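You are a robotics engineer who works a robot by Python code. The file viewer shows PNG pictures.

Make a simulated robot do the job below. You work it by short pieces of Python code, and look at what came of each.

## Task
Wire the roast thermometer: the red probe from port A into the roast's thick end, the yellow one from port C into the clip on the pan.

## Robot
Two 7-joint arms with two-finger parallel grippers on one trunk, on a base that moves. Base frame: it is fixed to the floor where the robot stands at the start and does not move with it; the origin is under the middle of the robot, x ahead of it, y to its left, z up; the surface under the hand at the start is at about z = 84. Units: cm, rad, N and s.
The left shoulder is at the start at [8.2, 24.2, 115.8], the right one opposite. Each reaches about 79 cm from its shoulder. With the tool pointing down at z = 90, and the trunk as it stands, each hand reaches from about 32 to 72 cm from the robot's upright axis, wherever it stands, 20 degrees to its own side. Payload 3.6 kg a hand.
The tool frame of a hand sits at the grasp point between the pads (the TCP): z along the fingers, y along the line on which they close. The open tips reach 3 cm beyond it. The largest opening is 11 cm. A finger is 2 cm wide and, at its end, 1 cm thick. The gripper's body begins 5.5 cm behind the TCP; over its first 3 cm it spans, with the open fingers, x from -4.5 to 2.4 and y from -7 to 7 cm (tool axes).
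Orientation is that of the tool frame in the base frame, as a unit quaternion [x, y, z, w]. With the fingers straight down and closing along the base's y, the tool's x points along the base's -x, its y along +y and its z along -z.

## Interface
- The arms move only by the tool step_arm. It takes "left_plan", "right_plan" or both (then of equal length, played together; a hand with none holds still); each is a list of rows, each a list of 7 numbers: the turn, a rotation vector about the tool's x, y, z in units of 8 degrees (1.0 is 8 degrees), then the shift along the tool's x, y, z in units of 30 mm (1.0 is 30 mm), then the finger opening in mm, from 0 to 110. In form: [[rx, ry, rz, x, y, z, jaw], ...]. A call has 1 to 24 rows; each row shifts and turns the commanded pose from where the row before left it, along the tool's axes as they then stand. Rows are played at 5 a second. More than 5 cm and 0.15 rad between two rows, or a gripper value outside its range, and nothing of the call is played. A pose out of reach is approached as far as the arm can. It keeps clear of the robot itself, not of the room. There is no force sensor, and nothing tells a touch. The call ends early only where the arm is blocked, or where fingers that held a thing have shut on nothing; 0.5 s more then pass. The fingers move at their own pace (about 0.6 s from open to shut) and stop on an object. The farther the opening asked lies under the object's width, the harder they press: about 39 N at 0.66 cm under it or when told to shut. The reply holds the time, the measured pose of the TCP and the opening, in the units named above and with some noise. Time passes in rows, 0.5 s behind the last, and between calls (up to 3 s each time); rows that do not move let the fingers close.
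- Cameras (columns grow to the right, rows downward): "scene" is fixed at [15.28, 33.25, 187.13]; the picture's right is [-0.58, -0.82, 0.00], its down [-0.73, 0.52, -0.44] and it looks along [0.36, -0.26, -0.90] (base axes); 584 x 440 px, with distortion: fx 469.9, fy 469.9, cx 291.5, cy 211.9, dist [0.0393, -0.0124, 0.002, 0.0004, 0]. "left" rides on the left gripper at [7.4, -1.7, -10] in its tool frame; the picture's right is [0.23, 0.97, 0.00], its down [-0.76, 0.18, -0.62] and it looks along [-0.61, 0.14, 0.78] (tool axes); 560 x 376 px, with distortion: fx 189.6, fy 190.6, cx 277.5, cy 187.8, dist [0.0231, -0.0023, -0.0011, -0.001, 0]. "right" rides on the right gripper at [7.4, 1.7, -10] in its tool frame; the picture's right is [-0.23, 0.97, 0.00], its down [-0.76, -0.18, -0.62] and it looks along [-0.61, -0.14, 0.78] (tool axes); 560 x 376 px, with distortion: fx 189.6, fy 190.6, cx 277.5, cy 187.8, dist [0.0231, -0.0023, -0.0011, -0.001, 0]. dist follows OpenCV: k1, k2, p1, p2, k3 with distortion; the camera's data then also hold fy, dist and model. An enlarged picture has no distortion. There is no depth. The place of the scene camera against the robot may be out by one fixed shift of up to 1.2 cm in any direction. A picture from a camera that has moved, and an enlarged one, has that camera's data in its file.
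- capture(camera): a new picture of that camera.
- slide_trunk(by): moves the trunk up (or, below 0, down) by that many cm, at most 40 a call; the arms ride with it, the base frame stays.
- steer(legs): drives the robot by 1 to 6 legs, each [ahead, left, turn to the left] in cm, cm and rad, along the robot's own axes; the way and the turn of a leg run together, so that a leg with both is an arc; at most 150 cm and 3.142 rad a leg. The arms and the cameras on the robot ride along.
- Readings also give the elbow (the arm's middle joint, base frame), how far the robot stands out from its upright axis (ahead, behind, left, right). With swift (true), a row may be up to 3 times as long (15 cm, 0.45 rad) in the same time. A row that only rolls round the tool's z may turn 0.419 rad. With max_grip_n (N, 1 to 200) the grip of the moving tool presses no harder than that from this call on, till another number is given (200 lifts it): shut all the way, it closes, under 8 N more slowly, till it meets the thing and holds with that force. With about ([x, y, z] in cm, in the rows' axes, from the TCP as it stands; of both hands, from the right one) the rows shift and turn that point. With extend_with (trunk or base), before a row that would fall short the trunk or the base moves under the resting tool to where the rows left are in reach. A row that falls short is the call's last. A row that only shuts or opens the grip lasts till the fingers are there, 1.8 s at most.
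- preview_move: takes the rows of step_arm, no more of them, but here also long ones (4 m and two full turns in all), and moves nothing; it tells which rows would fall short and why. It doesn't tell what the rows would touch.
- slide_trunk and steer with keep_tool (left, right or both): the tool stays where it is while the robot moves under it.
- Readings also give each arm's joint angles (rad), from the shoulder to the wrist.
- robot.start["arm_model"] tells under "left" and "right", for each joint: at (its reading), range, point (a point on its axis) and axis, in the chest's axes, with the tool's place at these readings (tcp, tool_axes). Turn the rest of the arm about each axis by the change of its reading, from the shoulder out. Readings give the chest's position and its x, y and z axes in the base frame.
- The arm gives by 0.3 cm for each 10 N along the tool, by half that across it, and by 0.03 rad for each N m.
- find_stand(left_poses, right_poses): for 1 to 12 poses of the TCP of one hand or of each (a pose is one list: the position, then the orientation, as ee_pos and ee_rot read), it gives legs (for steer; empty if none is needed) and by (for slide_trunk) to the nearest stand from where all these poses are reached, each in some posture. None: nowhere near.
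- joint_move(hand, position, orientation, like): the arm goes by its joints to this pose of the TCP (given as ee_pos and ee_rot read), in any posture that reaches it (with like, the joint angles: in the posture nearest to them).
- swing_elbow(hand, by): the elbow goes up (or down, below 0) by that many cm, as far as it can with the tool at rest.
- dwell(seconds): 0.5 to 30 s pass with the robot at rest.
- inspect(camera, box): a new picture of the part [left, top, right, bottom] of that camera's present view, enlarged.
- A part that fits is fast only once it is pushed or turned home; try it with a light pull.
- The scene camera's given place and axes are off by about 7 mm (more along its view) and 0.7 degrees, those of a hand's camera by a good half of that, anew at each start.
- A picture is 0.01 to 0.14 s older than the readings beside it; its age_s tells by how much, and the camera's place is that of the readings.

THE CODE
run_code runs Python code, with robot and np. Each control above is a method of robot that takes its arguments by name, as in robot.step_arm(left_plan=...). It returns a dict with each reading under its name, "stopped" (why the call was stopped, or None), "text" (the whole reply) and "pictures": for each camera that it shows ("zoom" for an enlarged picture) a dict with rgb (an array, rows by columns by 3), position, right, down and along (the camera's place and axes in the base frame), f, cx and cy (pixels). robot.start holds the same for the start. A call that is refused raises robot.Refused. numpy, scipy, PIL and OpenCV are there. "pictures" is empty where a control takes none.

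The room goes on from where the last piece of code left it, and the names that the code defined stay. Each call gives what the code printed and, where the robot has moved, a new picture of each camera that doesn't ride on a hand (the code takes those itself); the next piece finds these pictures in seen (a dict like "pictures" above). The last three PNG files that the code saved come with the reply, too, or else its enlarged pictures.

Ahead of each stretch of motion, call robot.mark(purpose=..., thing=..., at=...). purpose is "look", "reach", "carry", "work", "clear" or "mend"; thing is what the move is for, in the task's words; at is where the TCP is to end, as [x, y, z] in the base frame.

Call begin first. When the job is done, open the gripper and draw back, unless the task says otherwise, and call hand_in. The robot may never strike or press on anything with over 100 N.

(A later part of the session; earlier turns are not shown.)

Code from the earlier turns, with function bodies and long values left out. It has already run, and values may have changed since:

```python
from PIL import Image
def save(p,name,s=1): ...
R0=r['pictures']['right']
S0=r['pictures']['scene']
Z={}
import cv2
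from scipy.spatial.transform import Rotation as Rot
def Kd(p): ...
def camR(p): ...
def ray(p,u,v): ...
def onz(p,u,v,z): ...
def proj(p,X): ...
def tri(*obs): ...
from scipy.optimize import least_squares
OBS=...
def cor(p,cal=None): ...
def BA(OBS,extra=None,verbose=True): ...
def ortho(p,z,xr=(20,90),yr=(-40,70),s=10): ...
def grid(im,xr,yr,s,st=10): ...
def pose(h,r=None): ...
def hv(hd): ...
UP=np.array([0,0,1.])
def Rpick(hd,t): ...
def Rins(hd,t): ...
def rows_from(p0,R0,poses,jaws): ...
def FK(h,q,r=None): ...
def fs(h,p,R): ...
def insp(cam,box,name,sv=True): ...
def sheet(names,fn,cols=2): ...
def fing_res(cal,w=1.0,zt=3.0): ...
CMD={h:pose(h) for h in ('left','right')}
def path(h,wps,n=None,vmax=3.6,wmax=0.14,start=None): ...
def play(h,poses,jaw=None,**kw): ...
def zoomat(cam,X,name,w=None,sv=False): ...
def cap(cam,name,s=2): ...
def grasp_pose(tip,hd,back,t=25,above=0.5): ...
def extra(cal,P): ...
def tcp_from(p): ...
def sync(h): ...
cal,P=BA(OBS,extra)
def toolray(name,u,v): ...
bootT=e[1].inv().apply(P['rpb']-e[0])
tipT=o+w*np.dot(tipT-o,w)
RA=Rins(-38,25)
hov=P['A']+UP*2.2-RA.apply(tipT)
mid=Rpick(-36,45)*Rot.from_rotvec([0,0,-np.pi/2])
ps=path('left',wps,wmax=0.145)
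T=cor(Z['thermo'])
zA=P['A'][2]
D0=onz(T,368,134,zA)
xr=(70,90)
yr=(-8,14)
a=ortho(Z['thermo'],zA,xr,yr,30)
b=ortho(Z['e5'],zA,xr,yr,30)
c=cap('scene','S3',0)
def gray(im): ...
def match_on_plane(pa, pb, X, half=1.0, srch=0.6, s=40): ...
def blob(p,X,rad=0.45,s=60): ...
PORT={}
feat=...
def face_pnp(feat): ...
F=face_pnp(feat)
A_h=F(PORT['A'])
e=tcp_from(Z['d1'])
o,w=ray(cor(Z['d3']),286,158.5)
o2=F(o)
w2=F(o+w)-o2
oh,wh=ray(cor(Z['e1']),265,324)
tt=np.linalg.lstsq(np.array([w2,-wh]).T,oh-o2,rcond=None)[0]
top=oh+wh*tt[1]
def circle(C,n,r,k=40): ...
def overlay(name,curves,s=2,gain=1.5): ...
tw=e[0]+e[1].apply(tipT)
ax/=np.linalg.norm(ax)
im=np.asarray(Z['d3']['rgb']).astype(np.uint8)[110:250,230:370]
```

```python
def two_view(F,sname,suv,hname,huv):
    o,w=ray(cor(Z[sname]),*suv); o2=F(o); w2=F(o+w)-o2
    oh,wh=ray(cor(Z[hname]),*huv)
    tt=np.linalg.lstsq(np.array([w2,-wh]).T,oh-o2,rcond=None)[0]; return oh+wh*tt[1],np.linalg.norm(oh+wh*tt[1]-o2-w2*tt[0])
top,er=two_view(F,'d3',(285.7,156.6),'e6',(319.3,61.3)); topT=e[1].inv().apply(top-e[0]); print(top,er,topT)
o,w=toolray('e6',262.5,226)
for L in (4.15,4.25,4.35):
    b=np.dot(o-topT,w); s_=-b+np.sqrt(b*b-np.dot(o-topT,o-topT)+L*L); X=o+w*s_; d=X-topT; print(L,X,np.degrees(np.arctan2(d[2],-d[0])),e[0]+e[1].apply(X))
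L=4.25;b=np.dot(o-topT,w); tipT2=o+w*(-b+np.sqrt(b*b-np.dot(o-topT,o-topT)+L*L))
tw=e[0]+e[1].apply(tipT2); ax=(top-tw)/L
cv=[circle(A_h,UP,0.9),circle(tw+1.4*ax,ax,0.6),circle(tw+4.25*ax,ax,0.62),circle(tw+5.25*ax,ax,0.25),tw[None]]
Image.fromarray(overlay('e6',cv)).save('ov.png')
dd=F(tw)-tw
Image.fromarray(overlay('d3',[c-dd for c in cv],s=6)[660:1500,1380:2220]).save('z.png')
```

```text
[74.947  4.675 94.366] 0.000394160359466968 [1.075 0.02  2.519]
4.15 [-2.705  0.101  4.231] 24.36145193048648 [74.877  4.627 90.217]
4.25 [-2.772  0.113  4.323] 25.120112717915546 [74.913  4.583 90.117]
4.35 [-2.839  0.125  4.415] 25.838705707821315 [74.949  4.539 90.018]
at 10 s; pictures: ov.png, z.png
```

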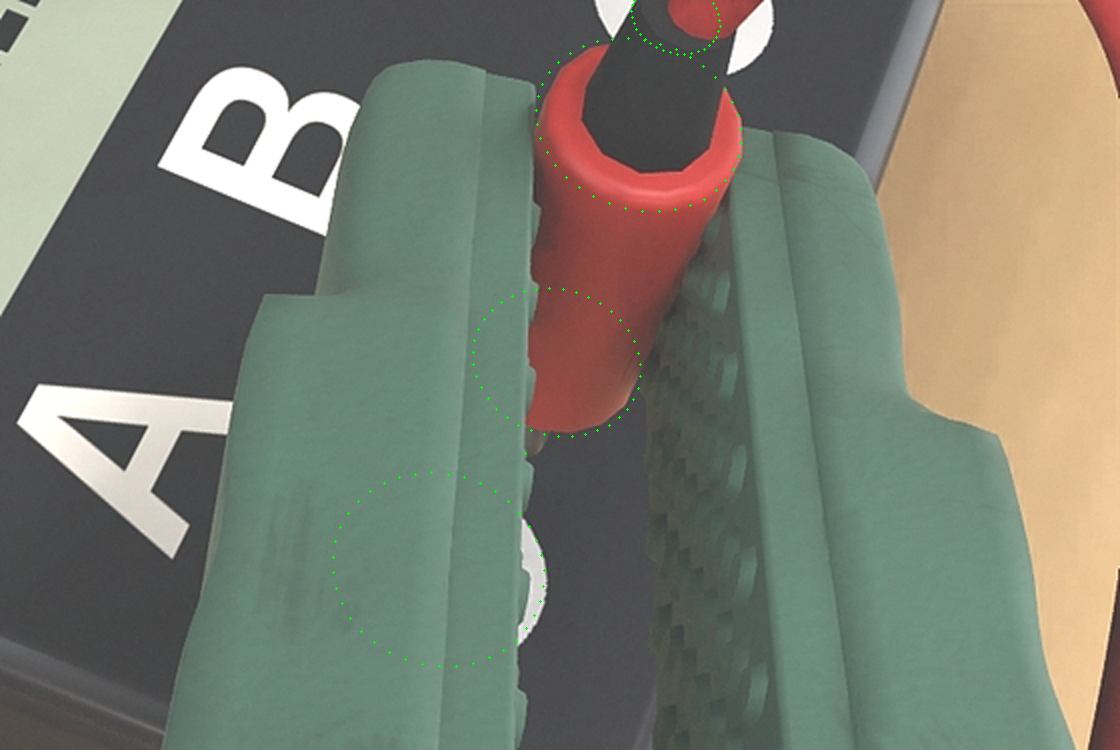

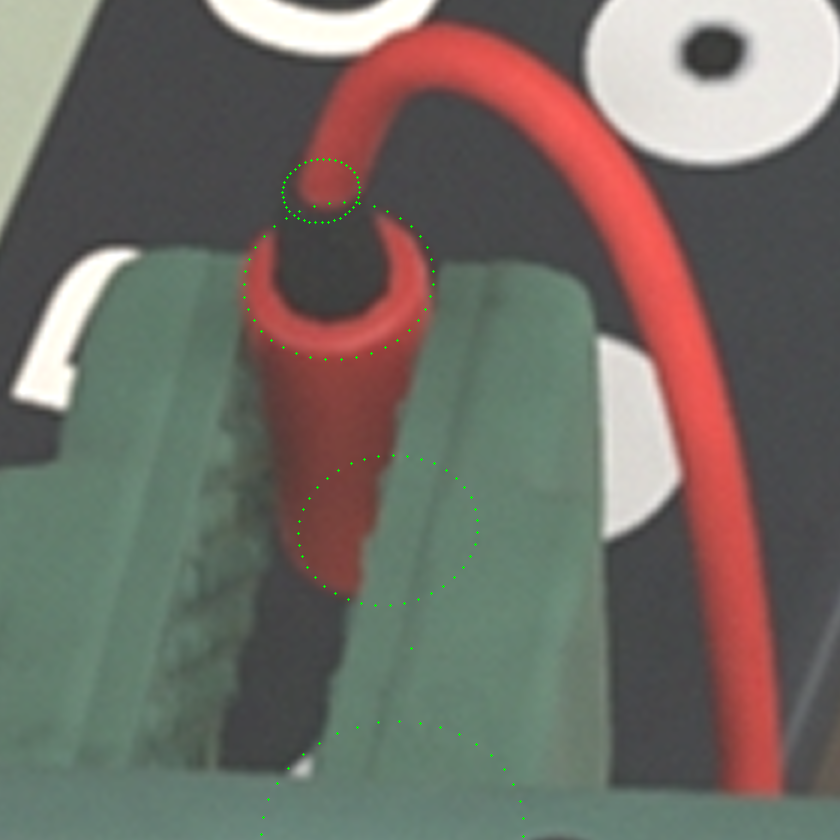

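```python
tipT=np.array([-2.76,0.02,4.34])
tw=e[0]+e[1].apply(tipT); d=A_h+UP*0.3-tw; print(d)
def shift(h,d,n=3,jaw=None,**kw):
    return play(h,path(h,[(CMD[h][0]+np.array(d,float),CMD[h][1])],n=n),jaw=jaw,**kw)
robot.mark(purpose='carry',thing='red plug',at=(CMD['left'][0]+d).tolist())
shift('left',d,3)
def face_look(h,tag,uvs):
    zoomat(h,D0+np.array([-0.5,2,0]),tag+'1'); zoomat(h,onz(T,190,250,zA),tag+'2'); zoomat(h,onz(T,240,140,zA),tag+'3')
    return face_pnp([(uv,tag+n[1]) for uv,n in uvs])
F=face_look('left','f',feat)
e=tcp_from(Z['f1']); tw=e[0]+e[1].apply(tipT); A_h=F(PORT['A']); print('offset',A_h-tw)
zoomat('left',tw+UP*1.2,'f4'); zoomat('scene',tw+UP*2,'f5'); sheet(['f4','f5'],'sh.png')
```

```text
[ 0.142  0.19  -1.962]
3 rows; t 11.4 pos [73.01  6.54 92.45] err [-0.203 -0.081  0.08 ] rot err deg [-0.075 -0.168 -0.218] open 1.02 q [0.941, 0.035, -0.316, 1.124, 0.995, -0.941, 2.864] chest [6.2, -0.02, 116.11]
pnp [ 0.154  0.101 -0.104] [0.083 0.02  0.102] res 0.23807314450294825
offset [-0.114 -0.126 -0.154]
at 11 s; pictures: scene, sh.png
```

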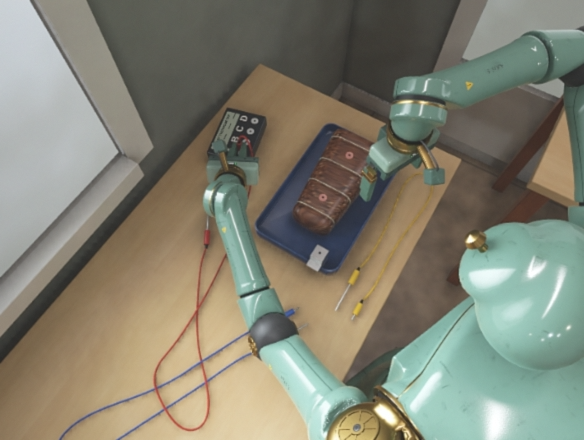

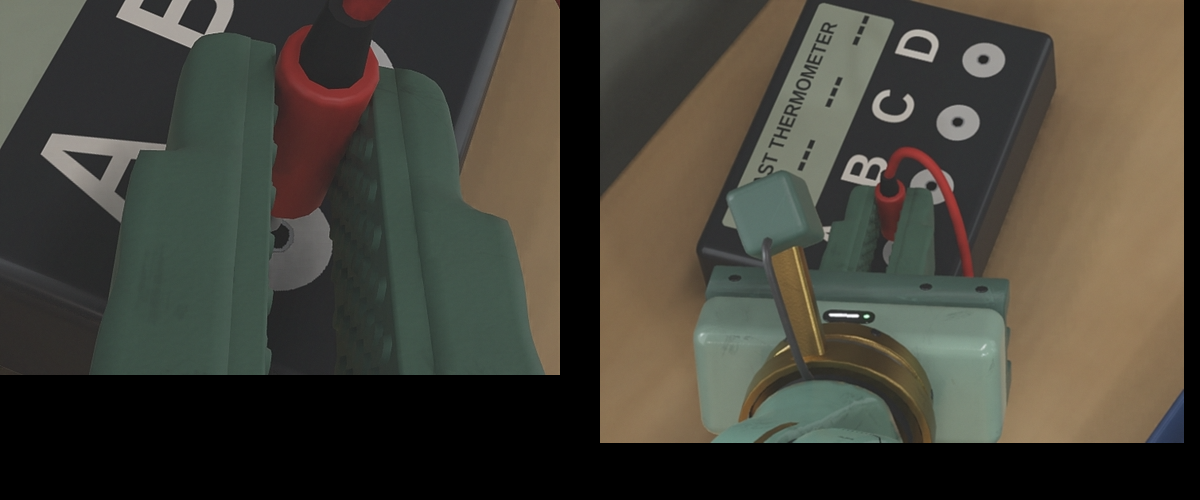

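```python
c=CMD['left']
robot.mark(purpose='work',thing='red plug into port A',at=(c[0]+[-0.1,-0.11,-1.8]).tolist())
play('left',[(c[0]+np.array(v),c[1]) for v in ([-0.10,-0.11,0],[-0.10,-0.11,-0.2],[-0.10,-0.11,-0.5],[-0.10,-0.11,-0.8])])
def chk(h,tag,port):
    F=face_look(h,tag,feat)
    e=tcp_from(Z[tag+'1']); tw=e[0]+e[1].apply(tipT); print('offset',F(PORT[port])-tw)
    zoomat(h,tw+UP*1.2,tag+'4'); zoomat('scene',tw+UP*2,tag+'5'); sheet([tag+'4',tag+'5'],'sh.png')
    return F(PORT[port])-tw
off=chk('left','g','A')
```

```text
4 rows; t 12.5 pos [72.97  6.35 91.78] err [-0.143 -0.161  0.21 ] rot err deg [-0.065 -0.543  0.019] open 1.02 q [0.93, 0.03, -0.318, 1.114, 0.988, -0.916, 2.845] chest [6.2, -0.02, 116.12]
pnp [ 0.124  0.15  -0.195] [0.255 0.025 0.14 ] res 0.44493539722788966
offset [-0.065  0.084  0.519]
at 12 s; pictures: scene, sh.png
```

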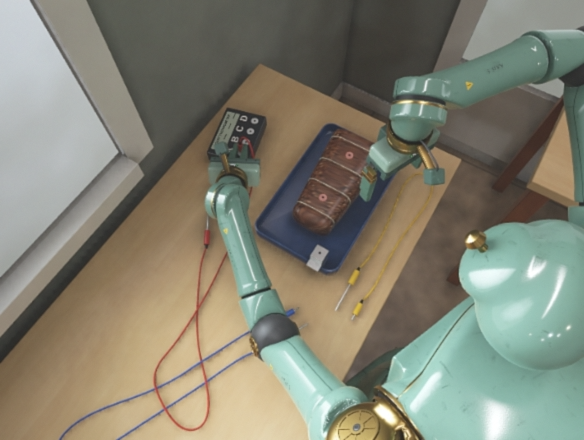

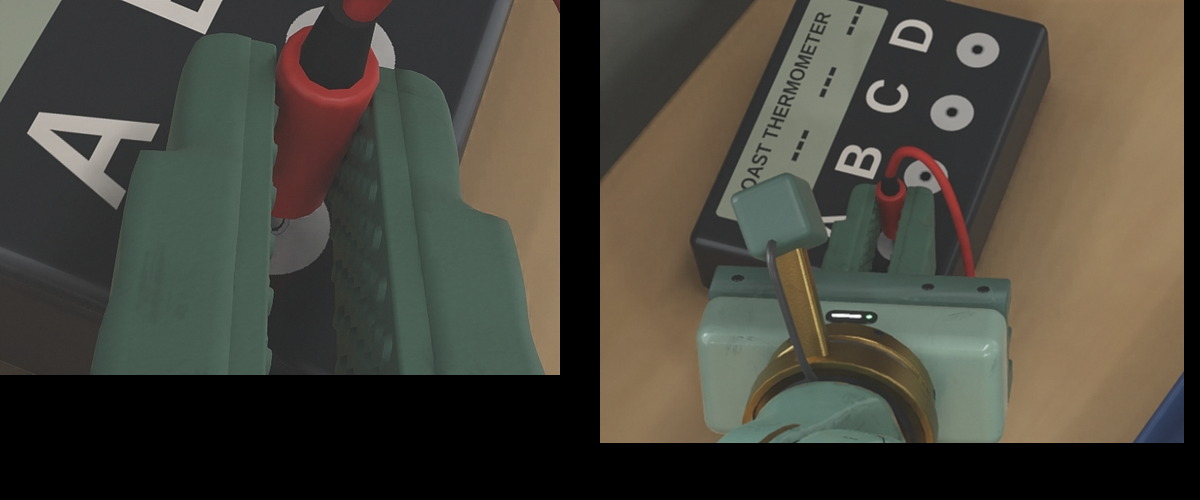

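```python
shift('left',[-0.03,0.04,-1.2],4)
off=chk('left','h','A')
```

```text
4 rows; t 13.5 pos [72.88  6.32 90.98] err [-0.203 -0.231  0.61 ] rot err deg [-0.525 -0.988 -0.17 ] open 1.02 q [0.922, 0.03, -0.316, 1.093, 1.005, -0.88, 2.798] chest [6.08, -0.02, 116.07]
pnp [ 0.125  0.125 -0.109] [ 0.2   -0.001  0.268] res 0.46738965853682507
offset [-0.074  0.077  1.201]
at 14 s; pictures: scene, sh.png
```

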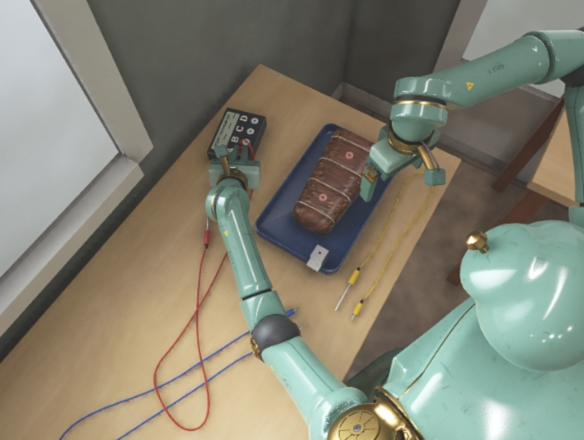

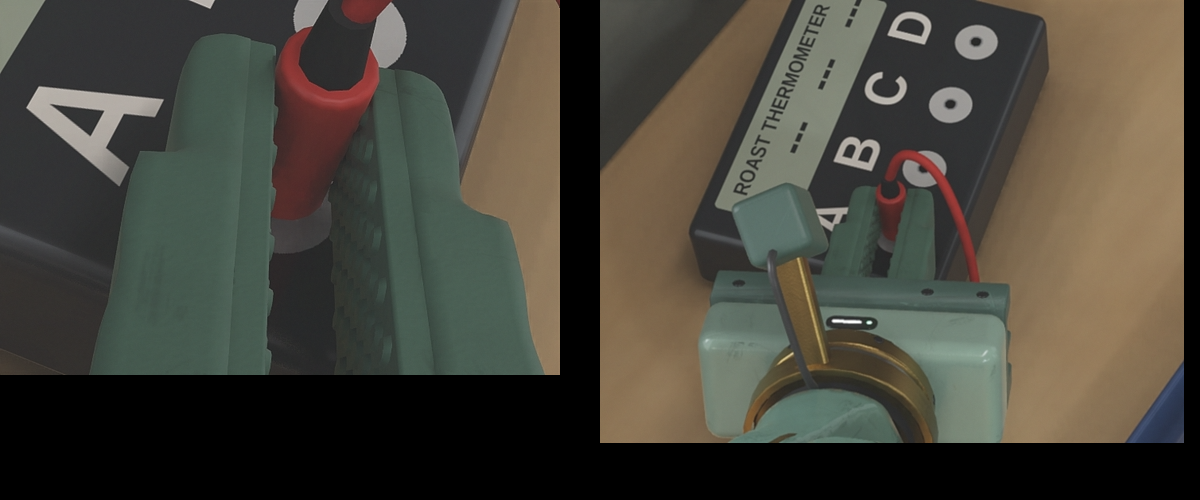

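```python
zoomat('scene',[28.4,5,84.4],'yp'); zoomat('scene',[36.4,18,84.4],'bp'); zoomat('right',[36.4,18,84.4],'bpr')
ims=[grid(ortho(Z['bp'],84.4,(34.5,38.5),(14,22),100),(34.5,38.5),(14,22),100,1),grid(ortho(Z['bpr'],84.4,(34.5,38.5),(14,22),100),(34.5,38.5),(14,22),100,1)]
Image.fromarray(np.vstack(ims)).save('o1.png')
F=face_pnp([(uv,'h'+n[1]) for uv,n in feat]); A_h=F(PORT['A'])
cv=[circle(A_h,UP,0.9),circle(A_h,UP,0.6),circle(A_h+2.9*UP,UP,0.6)]
Image.fromarray(overlay('h4',cv)).save('ov.png')
Image.fromarray(overlay('h5',[c-(A_h-PORT['A']) for c in cv],s=6)[900:1700,1330:2130]).save('z.png')
```

```text
pnp [ 0.125  0.125 -0.109] [ 0.2   -0.001  0.268] res 0.46738965853682507
at 14 s; pictures: o1.png, ov.png, z.png
```

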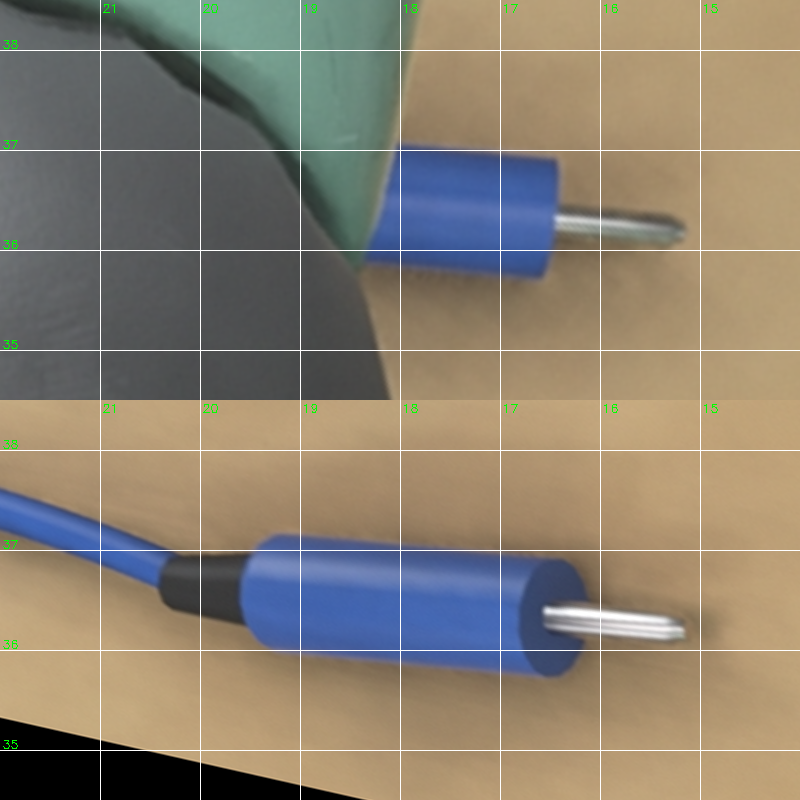

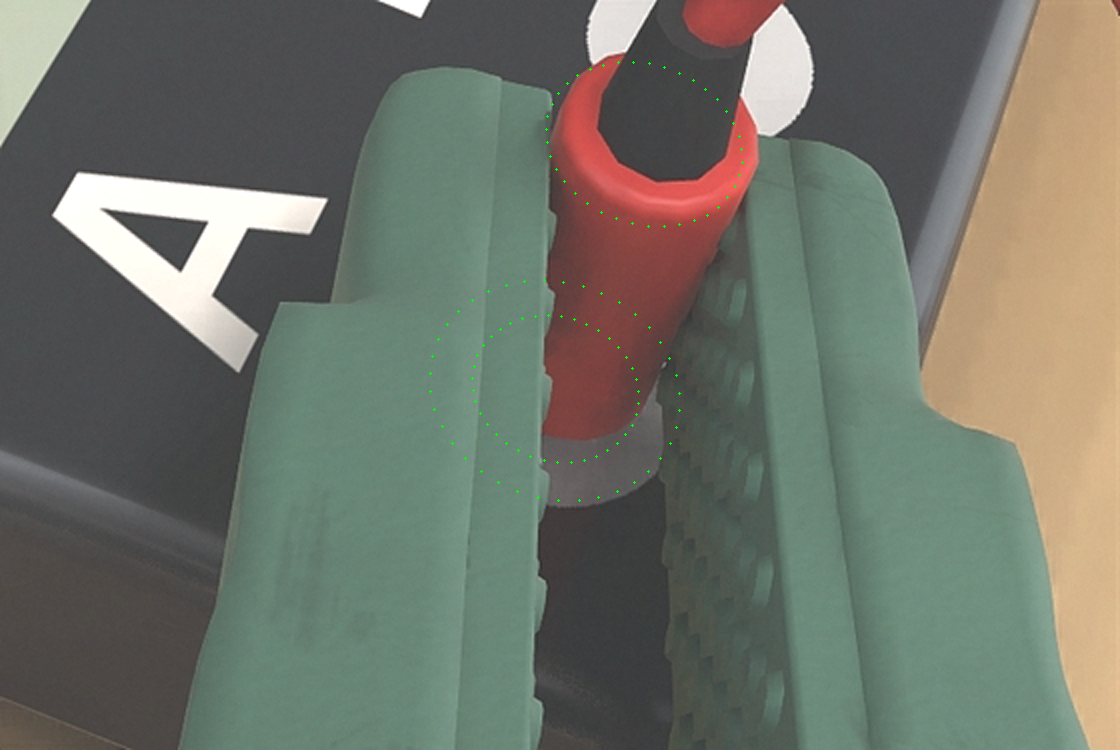

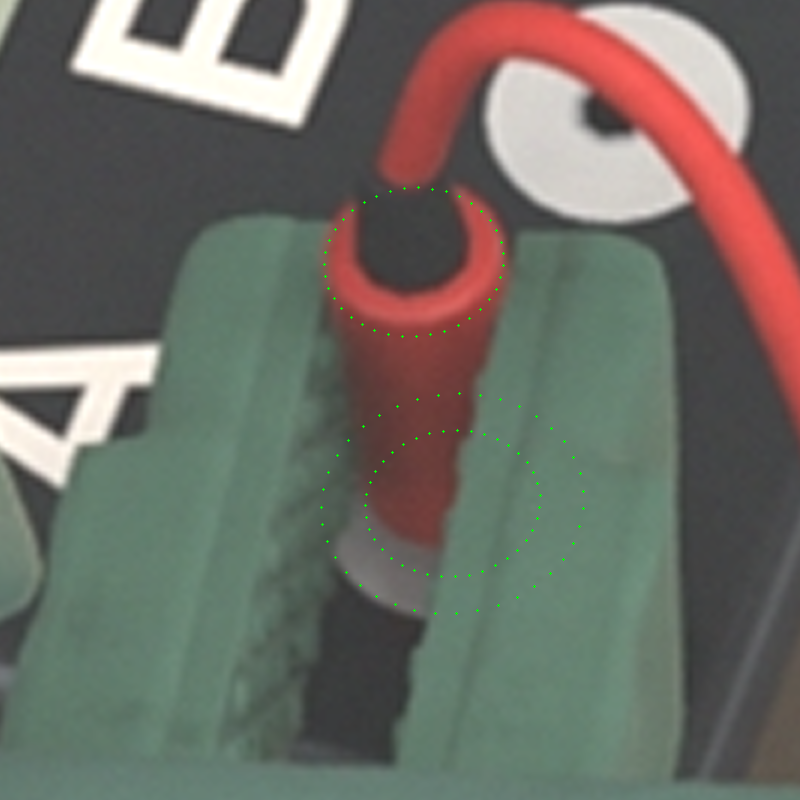

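```python
shift('left',[-0.05,0.04,-0.28],2)
off=chk('left','i','A')
```

```text
2 rows; t 14.4 pos [72.82  6.36 90.81] err [-0.213 -0.231  0.72 ] rot err deg [-0.525 -0.988 -0.17 ] open 1.02 q [0.918, 0.03, -0.316, 1.093, 1.005, -0.874, 2.791] chest [6.19, -0.1, 116.12]
pnp [ 0.185  0.055 -0.137] [ 0.159 -0.016  0.075] res 0.4473916688462509
offset [-0.079  0.078  1.463]
at 14 s; pictures: scene, sh.png
```

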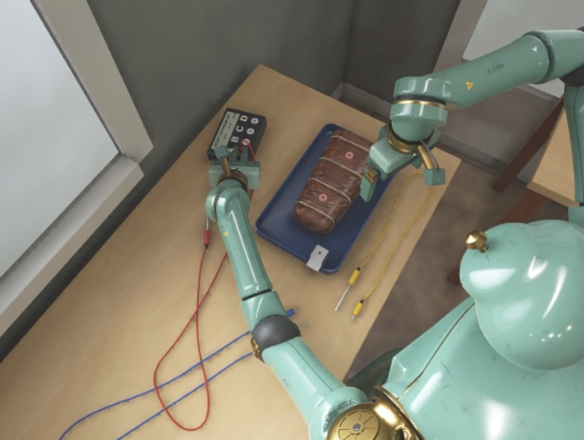

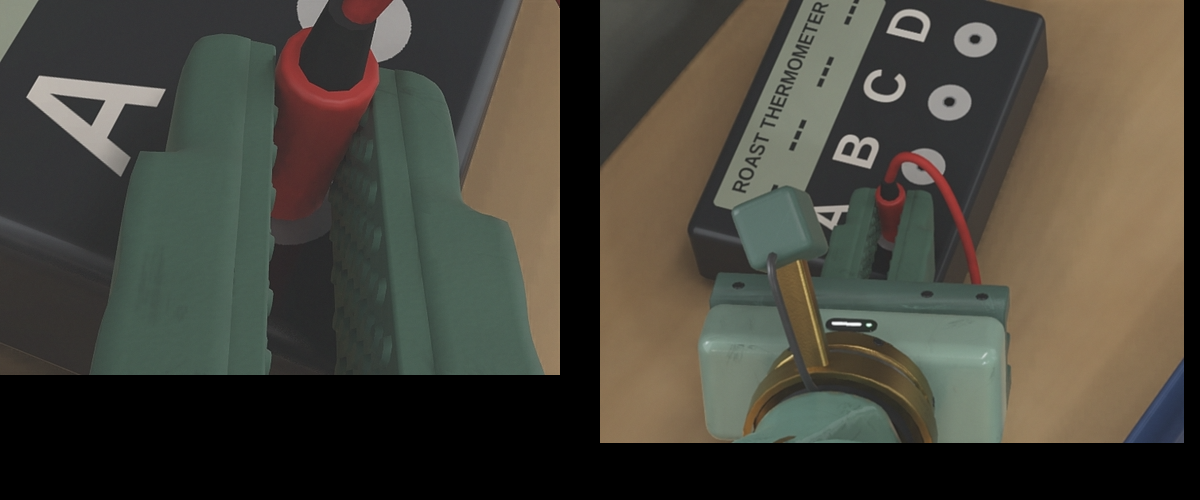

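```python
shift('left',[-0.02,0.02,-0.28],2)
off=chk('left','j','A')
```

```text
2 rows; t 15.0 pos [72.99  6.3  90.57] err [-0.023 -0.311  0.76 ] rot err deg [-0.635 -1.119 -0.09 ] open 1.02 q [0.916, 0.028, -0.316, 1.084, 1.011, -0.864, 2.779] chest [6.22, -0.04, 116.11]
pnp [ 0.179  0.158 -0.161] [0.261 0.023 0.224] res 0.4559368000889667
offset [-0.083  0.077  1.64 ]
at 15 s; pictures: scene, sh.png
```

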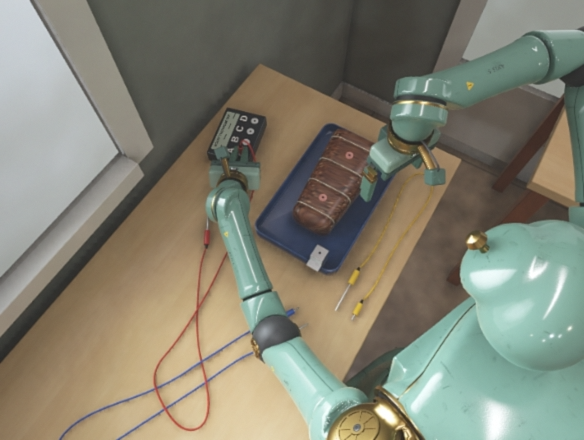

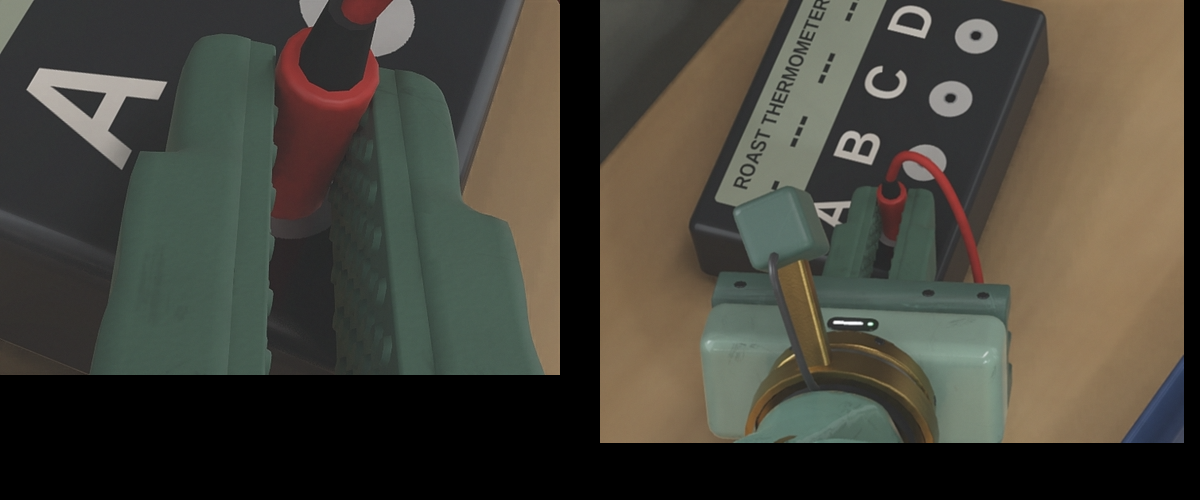

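```python
robot.mark(purpose='work',thing='red plug in port A, light pull',at=(CMD['left'][0]+[0,0,0.78]).tolist())
shift('left',[0.02,-0.02,0.78],2)
off=chk('left','k','A')
zoomat('scene',[39,40,84],'x1'); zoomat('scene',[49,33,84],'x2'); zoomat('right',[49,33,84],'x3'); zoomat('right',[58,18,84],'x4',w=180)
sheet(['x1','x2','x3','x4'],'sh2.png')
```

```text
2 rows; t 15.7 pos [73.02  6.29 90.61] err [-0.013 -0.301  0.02 ] rot err deg [-0.248 -0.48  -0.098] open 1.02 q [0.92, 0.028, -0.316, 1.091, 1.0, -0.888, 2.805] chest [6.3, 0.01, 116.05]
pnp [ 0.039  0.137 -0.055] [0.25  0.084 0.235] res 0.45496644118640006
offset [-0.058  0.059  1.639]
at 16 s; pictures: scene, sh.png, sh2.png
```

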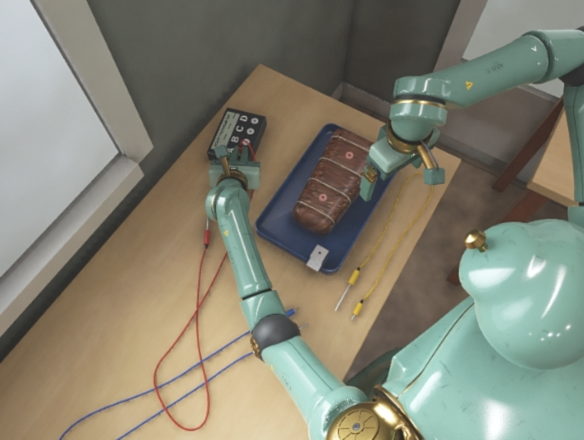

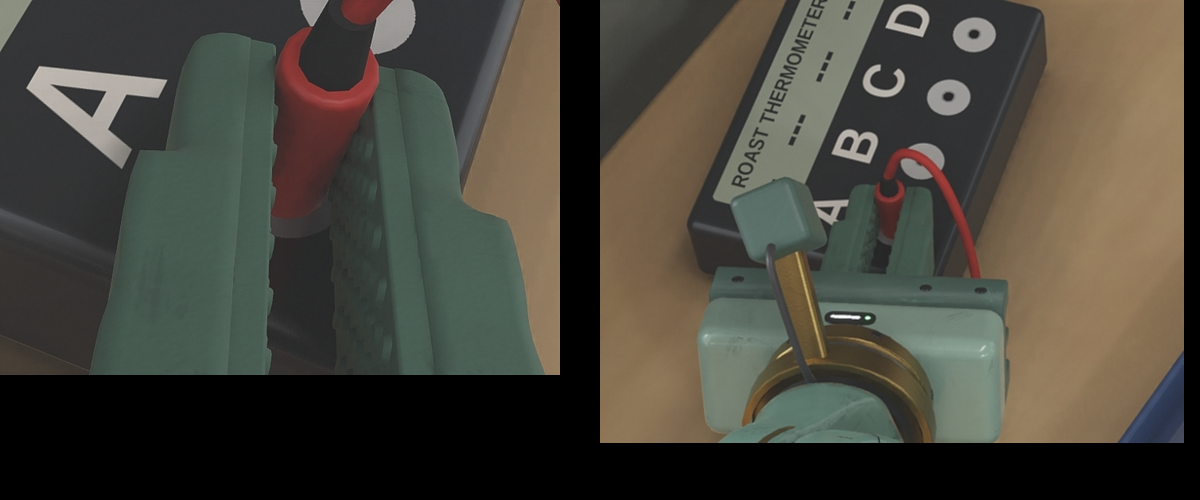

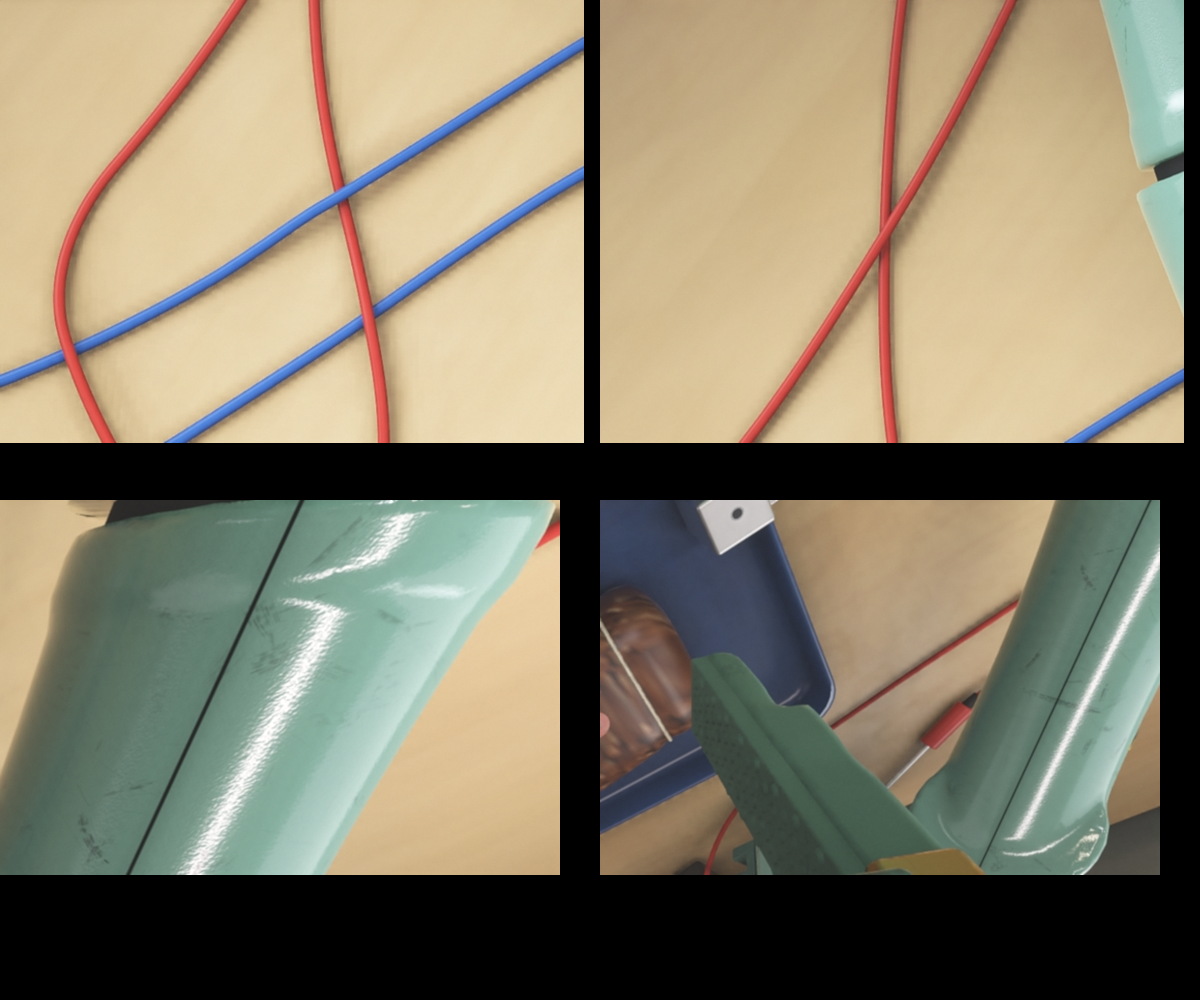

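```python
shift('left',[0,0,0.15],1)
off=chk('left','l','A')
def hidden(X,C,p,R):
    t=np.linspace(0.2,45,450)[:,None]; d=(C-X)/np.linalg.norm(C-X); Q=R.inv().apply(X+t*d-p)
    def box(lo,hi): return np.linalg.norm(np.maximum(np.maximum(np.array(lo)-Q,Q-np.array(hi)),0),axis=1).min()
    return round(min(box([-4.5,-7,-12],[2.4,7,-5.5]),box([-1,-2.4,-5.5],[1,2.4,3]),np.linalg.norm(Q-[0,0,-18],axis=1).min()-6,np.linalg.norm(Q-[8,-1.7,-11],axis=1).min()-2.5),1)
dq=P['rqt']-P['rqb']; hq=np.degrees(np.arctan2(dq[1],dq[0])); print(P['rqt'],P['rqb'],hq,np.linalg.norm(dq))
gq,Rq=grasp_pose(P['rqt']*[1,1,0]+[0,0,84.42],hq,9.7,above=0.52); tq=Rq.inv().apply(P['rqt']-gq); print(gq,tq)
c=CMD['left']
back=[(c[0]-3.5*hv(-38)+[0,0,0.8],c[1]),(c[0]-6*hv(-45)+[0,0,5],c[1]*Rot.from_rotvec([0,0,0.3])),(np.array([65,18,99.]),mid),(gq-Rq.apply([0,0,6.5]),Rq*Rot.from_rotvec([0,0,-0.2])),(gq-Rq.apply([0,0,3]),Rq)]
for hd in (-45,-55,-65,-72,-80,-90):
    R=Rins(hd,25); p=P['h2']+UP*1.0-R.apply(tq)
    m2=Rpick((hq+hd)/2,45)*Rot.from_rotvec([0,0,-np.pi/2])
    W=[(gq,Rq),(gq+[0,0,6],Rq),(np.array([59,10,101.]),m2),(p+[0,0,1],R),(p-[0,0,8],R)]
    print(hd,[hidden(X,cor(C)['position'],p,R) for C in (R0,S0) for X in (P['h2'],P['h2']+UP*2)],robot.preview_move(left_plan=rows_from(*c,back+W,[30]*10))['text'])
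```

```text
1 rows; t 16.1 pos [73.03  6.29 90.62] err [-0.003 -0.301 -0.12 ] rot err deg [-0.185 -0.297 -0.138] open 1.02 q [0.922, 0.028, -0.316, 1.091, 0.998, -0.892, 2.808] chest [6.31, 0.01, 116.06]
pnp [ 0.116  0.172 -0.107] [0.259 0.023 0.165] res 0.4516411111732439
offset [-0.061  0.059  1.644]
[69.328 18.145 84.437] [59.773 24.616 84.409] -34.10575238787563 11.540265934805436
[60.997 23.786 87.042] [-8.018 -0.     6.613]
-45 [np.float64(0.0), np.float64(0.0), np.float64(-0.7), np.float64(0.0)] left hand would fall short: row 9, 10 (row 9: the arm would meet the robot's body; short by 6.7 cm and 0.436 rad; another posture of the arm reaches the last pose; with extend_with the robot looks for a place from which the rows are in reach)
-55 [np.float64(0.0), np.float64(0.0), np.float64(-0.4), np.float64(0.0)] left hand would fall short: row 9, 10 (row 9: the arm would meet the robot's body; short by 4.7 cm and 0.314 rad; another posture of the arm reaches the last pose; with extend_with the robot looks for a place from which the rows are in reach)
-65 [np.float64(0.8), np.float64(0.5), np.float64(0.0), np.float64(0.0)] left hand would fall short: row 9, 10 (row 9: the arm would meet the robot's body; short by 2.4 cm and 0.14 rad; another posture of the arm reaches the last pose; with extend_with the robot looks for a place from which the rows are in reach)
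-72 [np.float64(2.0), np.float64(1.7), np.float64(0.0), np.float64(0.0)] left hand would fall short: row 9 (row 9: the arm would meet the robot's body; short by 0.4 cm and 0.017 rad; another posture of the arm reaches the last pose; with extend_with the robot looks for a place from which the rows are in reach)
-80 [np.float64(3.4), np.float64(2.8), np.float64(0.0), np.float64(0.0)] every row is in reach
-90 [np.float64(3.9), np.float64(2.8), np.float64(0.0), np.float64(0.0)] every row is in reach
at 16 s; pictures: scene, sh.png
```

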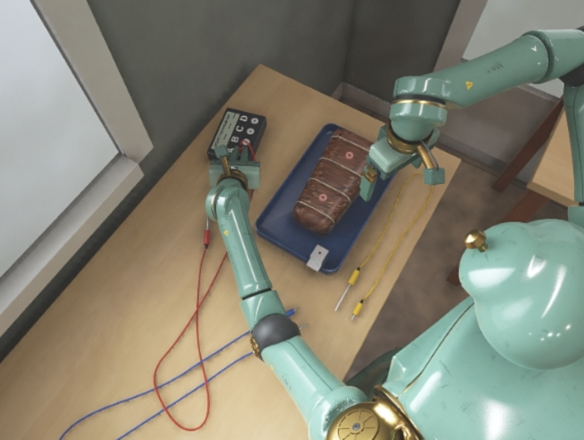

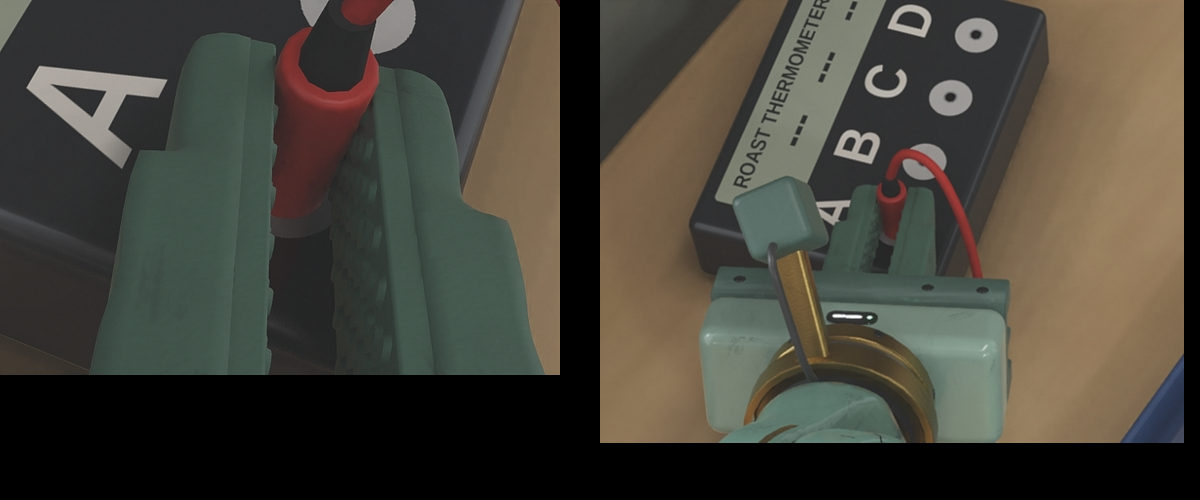

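```python
c=CMD['left']
robot.mark(purpose='clear',thing='red plug',at=back[0][0].tolist())
ps=[(c[0]-[0,0,0.2],c[1]),(c[0]-[0,0,0.2],c[1])]
ps+=path('left',[back[0]],n=3,start=ps[-1])
play('left',ps,jaw=[0,24,24,24,24])
zoomat('scene',P['A']+UP*2,'m1'); zoomat('left',P['A']+UP*2,'m2',w=200)
robot.mark(purpose='reach',thing='red probe',at=gq.tolist())
back[-1]=(gq-Rq.apply([0,0,2.2]),Rq)
ps=path('left',back[1:],wmax=0.145)
play('left',ps,jaw=32)
cap('left','L4')
zoomat('left',P['rqb']+3*hv(hq),'m3'); zoomat('scene',P['A']+UP*2,'m4')
sheet(['m1','m2','m3','m4'],'sh.png')
print(proj(cor(Z['m3']),[P['rqt'],P['rqb']]), tcp_from(Z['m3'])[0]-CMD['left'][0])
```

```text
5 rows; t 17.8 pos [70.03  8.75 91.73] err [-0.245  0.004  0.19 ] rot err deg [-0.615  0.018 -0.177] open 2.42 q [0.812, 0.052, -0.23, 1.312, 0.997, -1.049, 2.887] chest [6.27, 0.04, 116.06]
24 rows; t 22.9 pos [60.11 24.29 89.08] err [-0.117 -0.018  0.045] rot err deg [-0.03   0.342 -0.251] open 3.03 q [0.942, 0.611, -0.609, 1.581, 1.491, -1.794, 0.496] chest [6.21, -0.11, 116.04]
[[192.058 426.942]
 [333.394  41.807]] [-0.219 -0.235 -0.042]
at 23 s; pictures: scene, L4.png, sh.png
```

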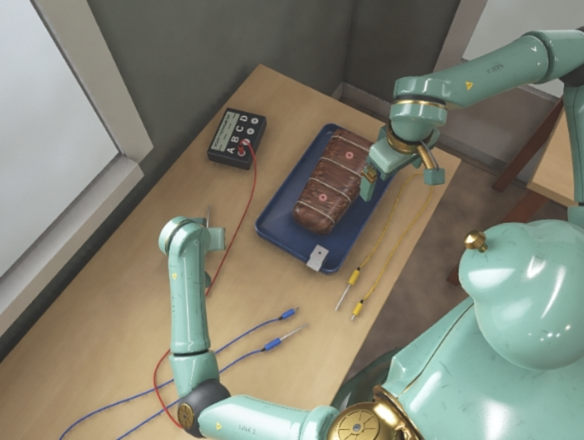

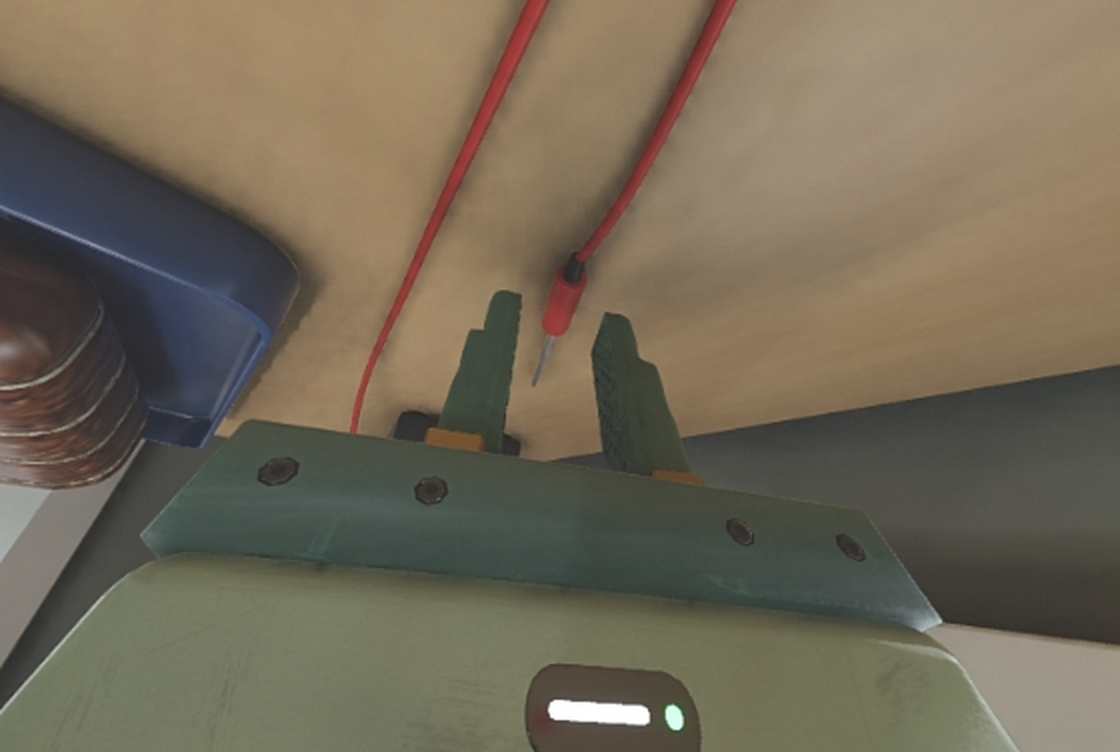

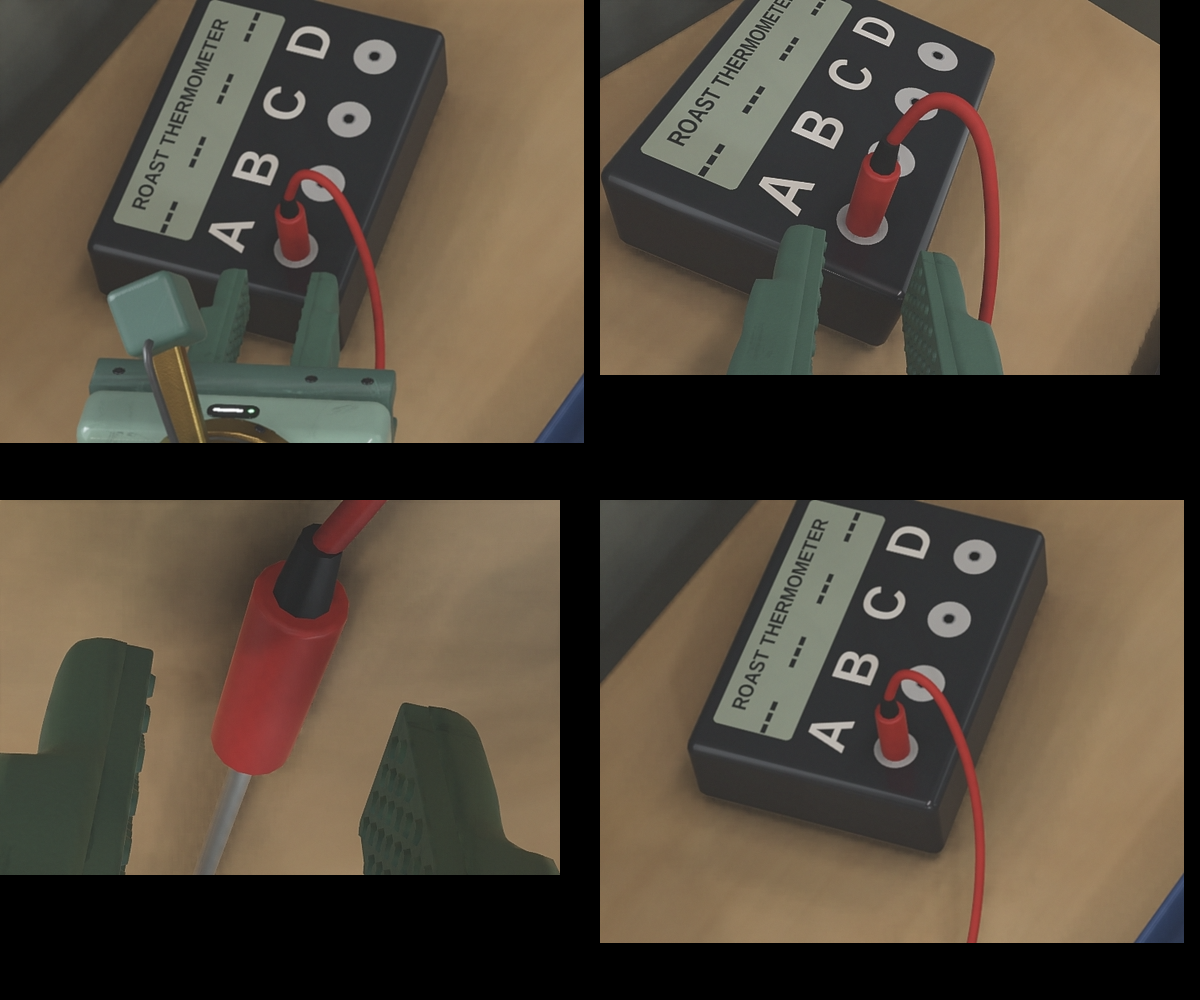

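```python
e=tcp_from(Z['m3'])
def near(name,uv,X):
    o,w=ray(cor(Z[name]),*uv); return o+w*np.dot(X-o,w)
b_=near('m3',(323,37),P['rqb']); t_=near('L4',(266.5,192.7),P['rqt']); print(b_,t_)
d=t_-b_; hq=np.degrees(np.arctan2(d[1],d[0])); print(hq)
tipq=b_+11.54*hv(hq); tipq[2]=84.42
gq,Rq=grasp_pose(tipq,hq,9.7,above=0.54); print(gq)
CMD['left']=(e[0],CMD['left'][1])
ps=path('left',[(gq,Rq)],n=3)
r=play('left',ps+[ps[-1]],jaw=[28,25,25,0])
e=tcp_from(cap('left','L5',0)); print(e[0]-gq)
zoomat('left',b_+3*hv(hq),'n1'); zoomat('right',b_+5*hv(hq),'n2'); zoomat('scene',t_,'n3')
sheet(['n1','n2','n3'],'sh.png')
tq=e[1].inv().apply(tipq-e[0]); bq=e[1].inv().apply(b_-e[0]); print(tq,bq,proj(cor(Z['n1']),[tipq,b_]),proj(cor(Z['n3']),[P['rqt']]))
```

```text
[59.691 24.508 84.377] [69.236 18.047 84.368]
-34.09463136910963
[60.915 23.679 87.022]
4 rows; t 24.4 pos [60.8  24.01 87.18] err [-0.115  0.331  0.158] rot err deg [-0.39   0.101 -0.074] open 1.17 q [0.929, 0.578, -0.611, 1.517, 1.435, -1.731, 0.433] chest [6.21, -0.1, 116.04]
[-0.005  0.3   -0.065]
[-8.199 -0.206  6.629] [ 2.275 -0.24   1.785] [[198.937 417.842]
 [331.484  39.484]] [[287.734 219.766]]
at 24 s; pictures: scene, sh.png
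```

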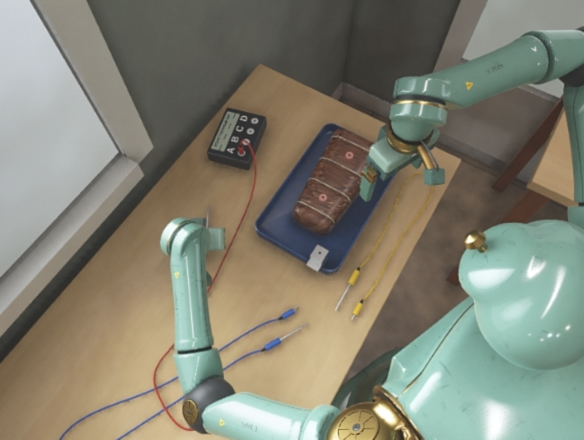

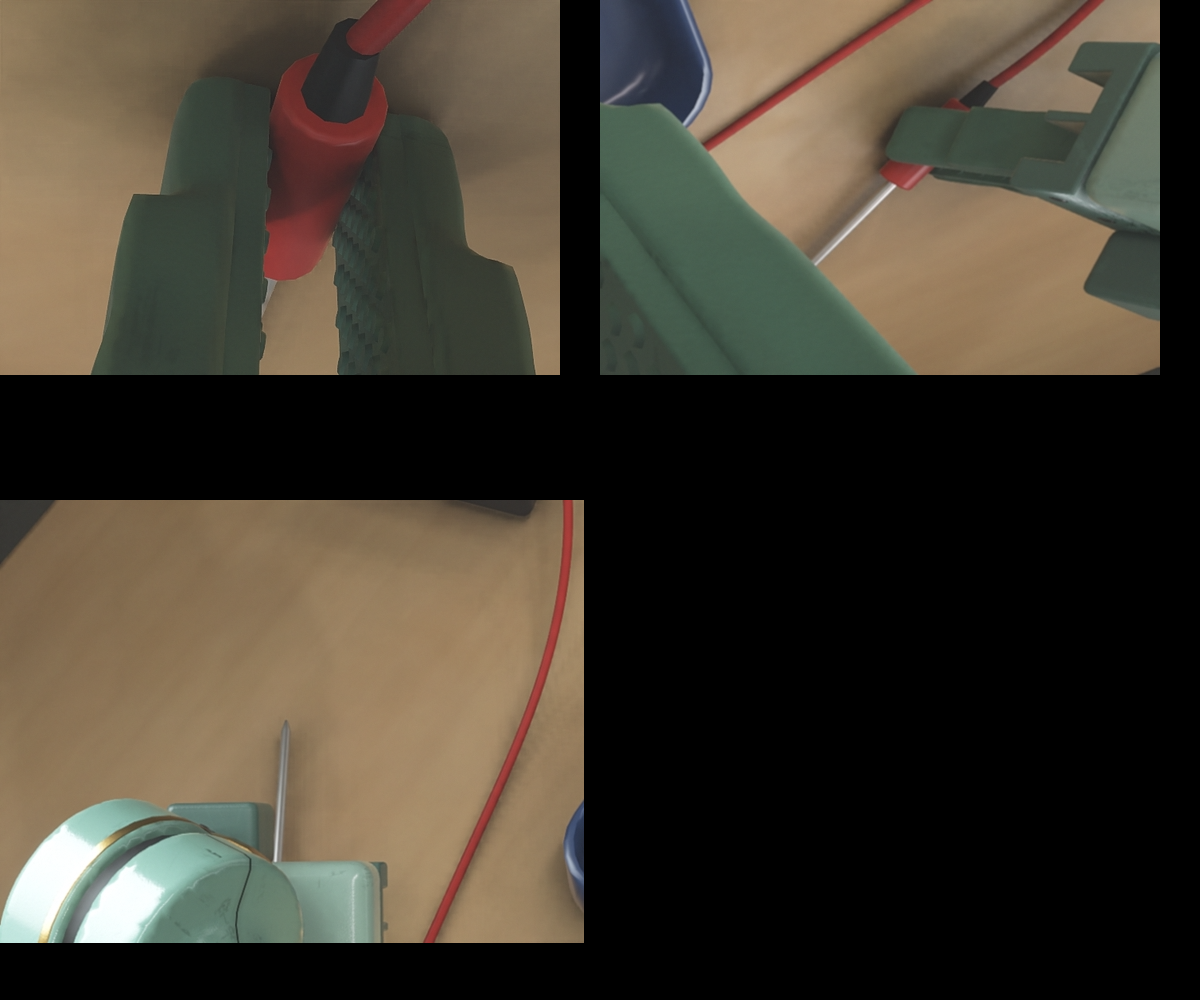

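```python
tq=np.array([-8.15,0,6.65])
OBS['h2'].append(('e4',477.5,182.5))
print(tri((cor(Z['roast']),324,137),(cor(Z['rroast']),203,305.5),(cor(Z['e4']),477.5,182.5)))
RH=Rins(-80,25); hov=P['h2']+UP*1.2-RH.apply(tq)
m2=Rpick(-57,45)*Rot.from_rotvec([0,0,-np.pi/2])
g=CMD['left'][0]
wps=[(g+[0,-0.5,6],Rq*Rot.from_rotvec([0,0,-0.12])),(np.array([57.5,11,102.]),m2),(hov+[0,3,1.6],RH*Rot.from_rotvec([0,0,0.15])),(hov,RH)]
ps=path('left',wps,wmax=0.14); print(len(ps))
for p_,R_ in ps[::2]: print(p_,p_+R_.apply(tq))
k=int(np.argmin([abs(p_[1]-0) for p_,_ in ps]))+1
print(k,robot.preview_move(left_plan=rows_from(*CMD['left'],ps[1::2]+[ps[-1]],[0]*20))['text'])
robot.mark(purpose='carry',thing='red probe',at=hov.tolist())
play('left',ps[:k]); rest=ps[k:]
cap('right','R5'); insp('scene',[100,150,400,400],'s5')
```

```text
(array([ 57.347, -14.549,  92.055]), [0.04, 0.06, 0.06])
22
[60.915 23.593 89.042] [69.515 18.115 86.457]
[60.862 22.806 94.203] [70.031 18.355 91.602]
[60.213 20.843 97.085] [69.864 17.705 94.318]
[59.158 17.928 99.228] [69.014 16.116 96.033]
[ 58.114  14.502 100.808] [67.883 13.931 96.951]
[ 57.5    11.005 101.998] [66.897 11.499 97.298]
[ 57.258   7.386 103.036] [65.428  7.933 96.434]
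[ 57.053   3.339 103.976] [63.648  3.54  95.783]
[ 56.9    -1.068 104.72 ] [61.686 -1.587 95.368]
[ 56.81   -5.768 105.172] [59.69  -7.327 95.176]
[ 56.793 -10.543 104.598] [ 57.789 -12.998  94.419]
17 every row is in reach
17 rows; t 28.4 pos [ 56.85  -0.86 105.17] err [-0.05   0.208  0.45 ] rot err deg [-0.122 -0.069 -0.091] open 1.17 q [1.164, 0.276, -0.667, 1.593, 1.782, -1.562, 2.581] chest [6.2, -0.09, 116.05]
at 29 s; pictures: scene, R5.png, s5.png
```

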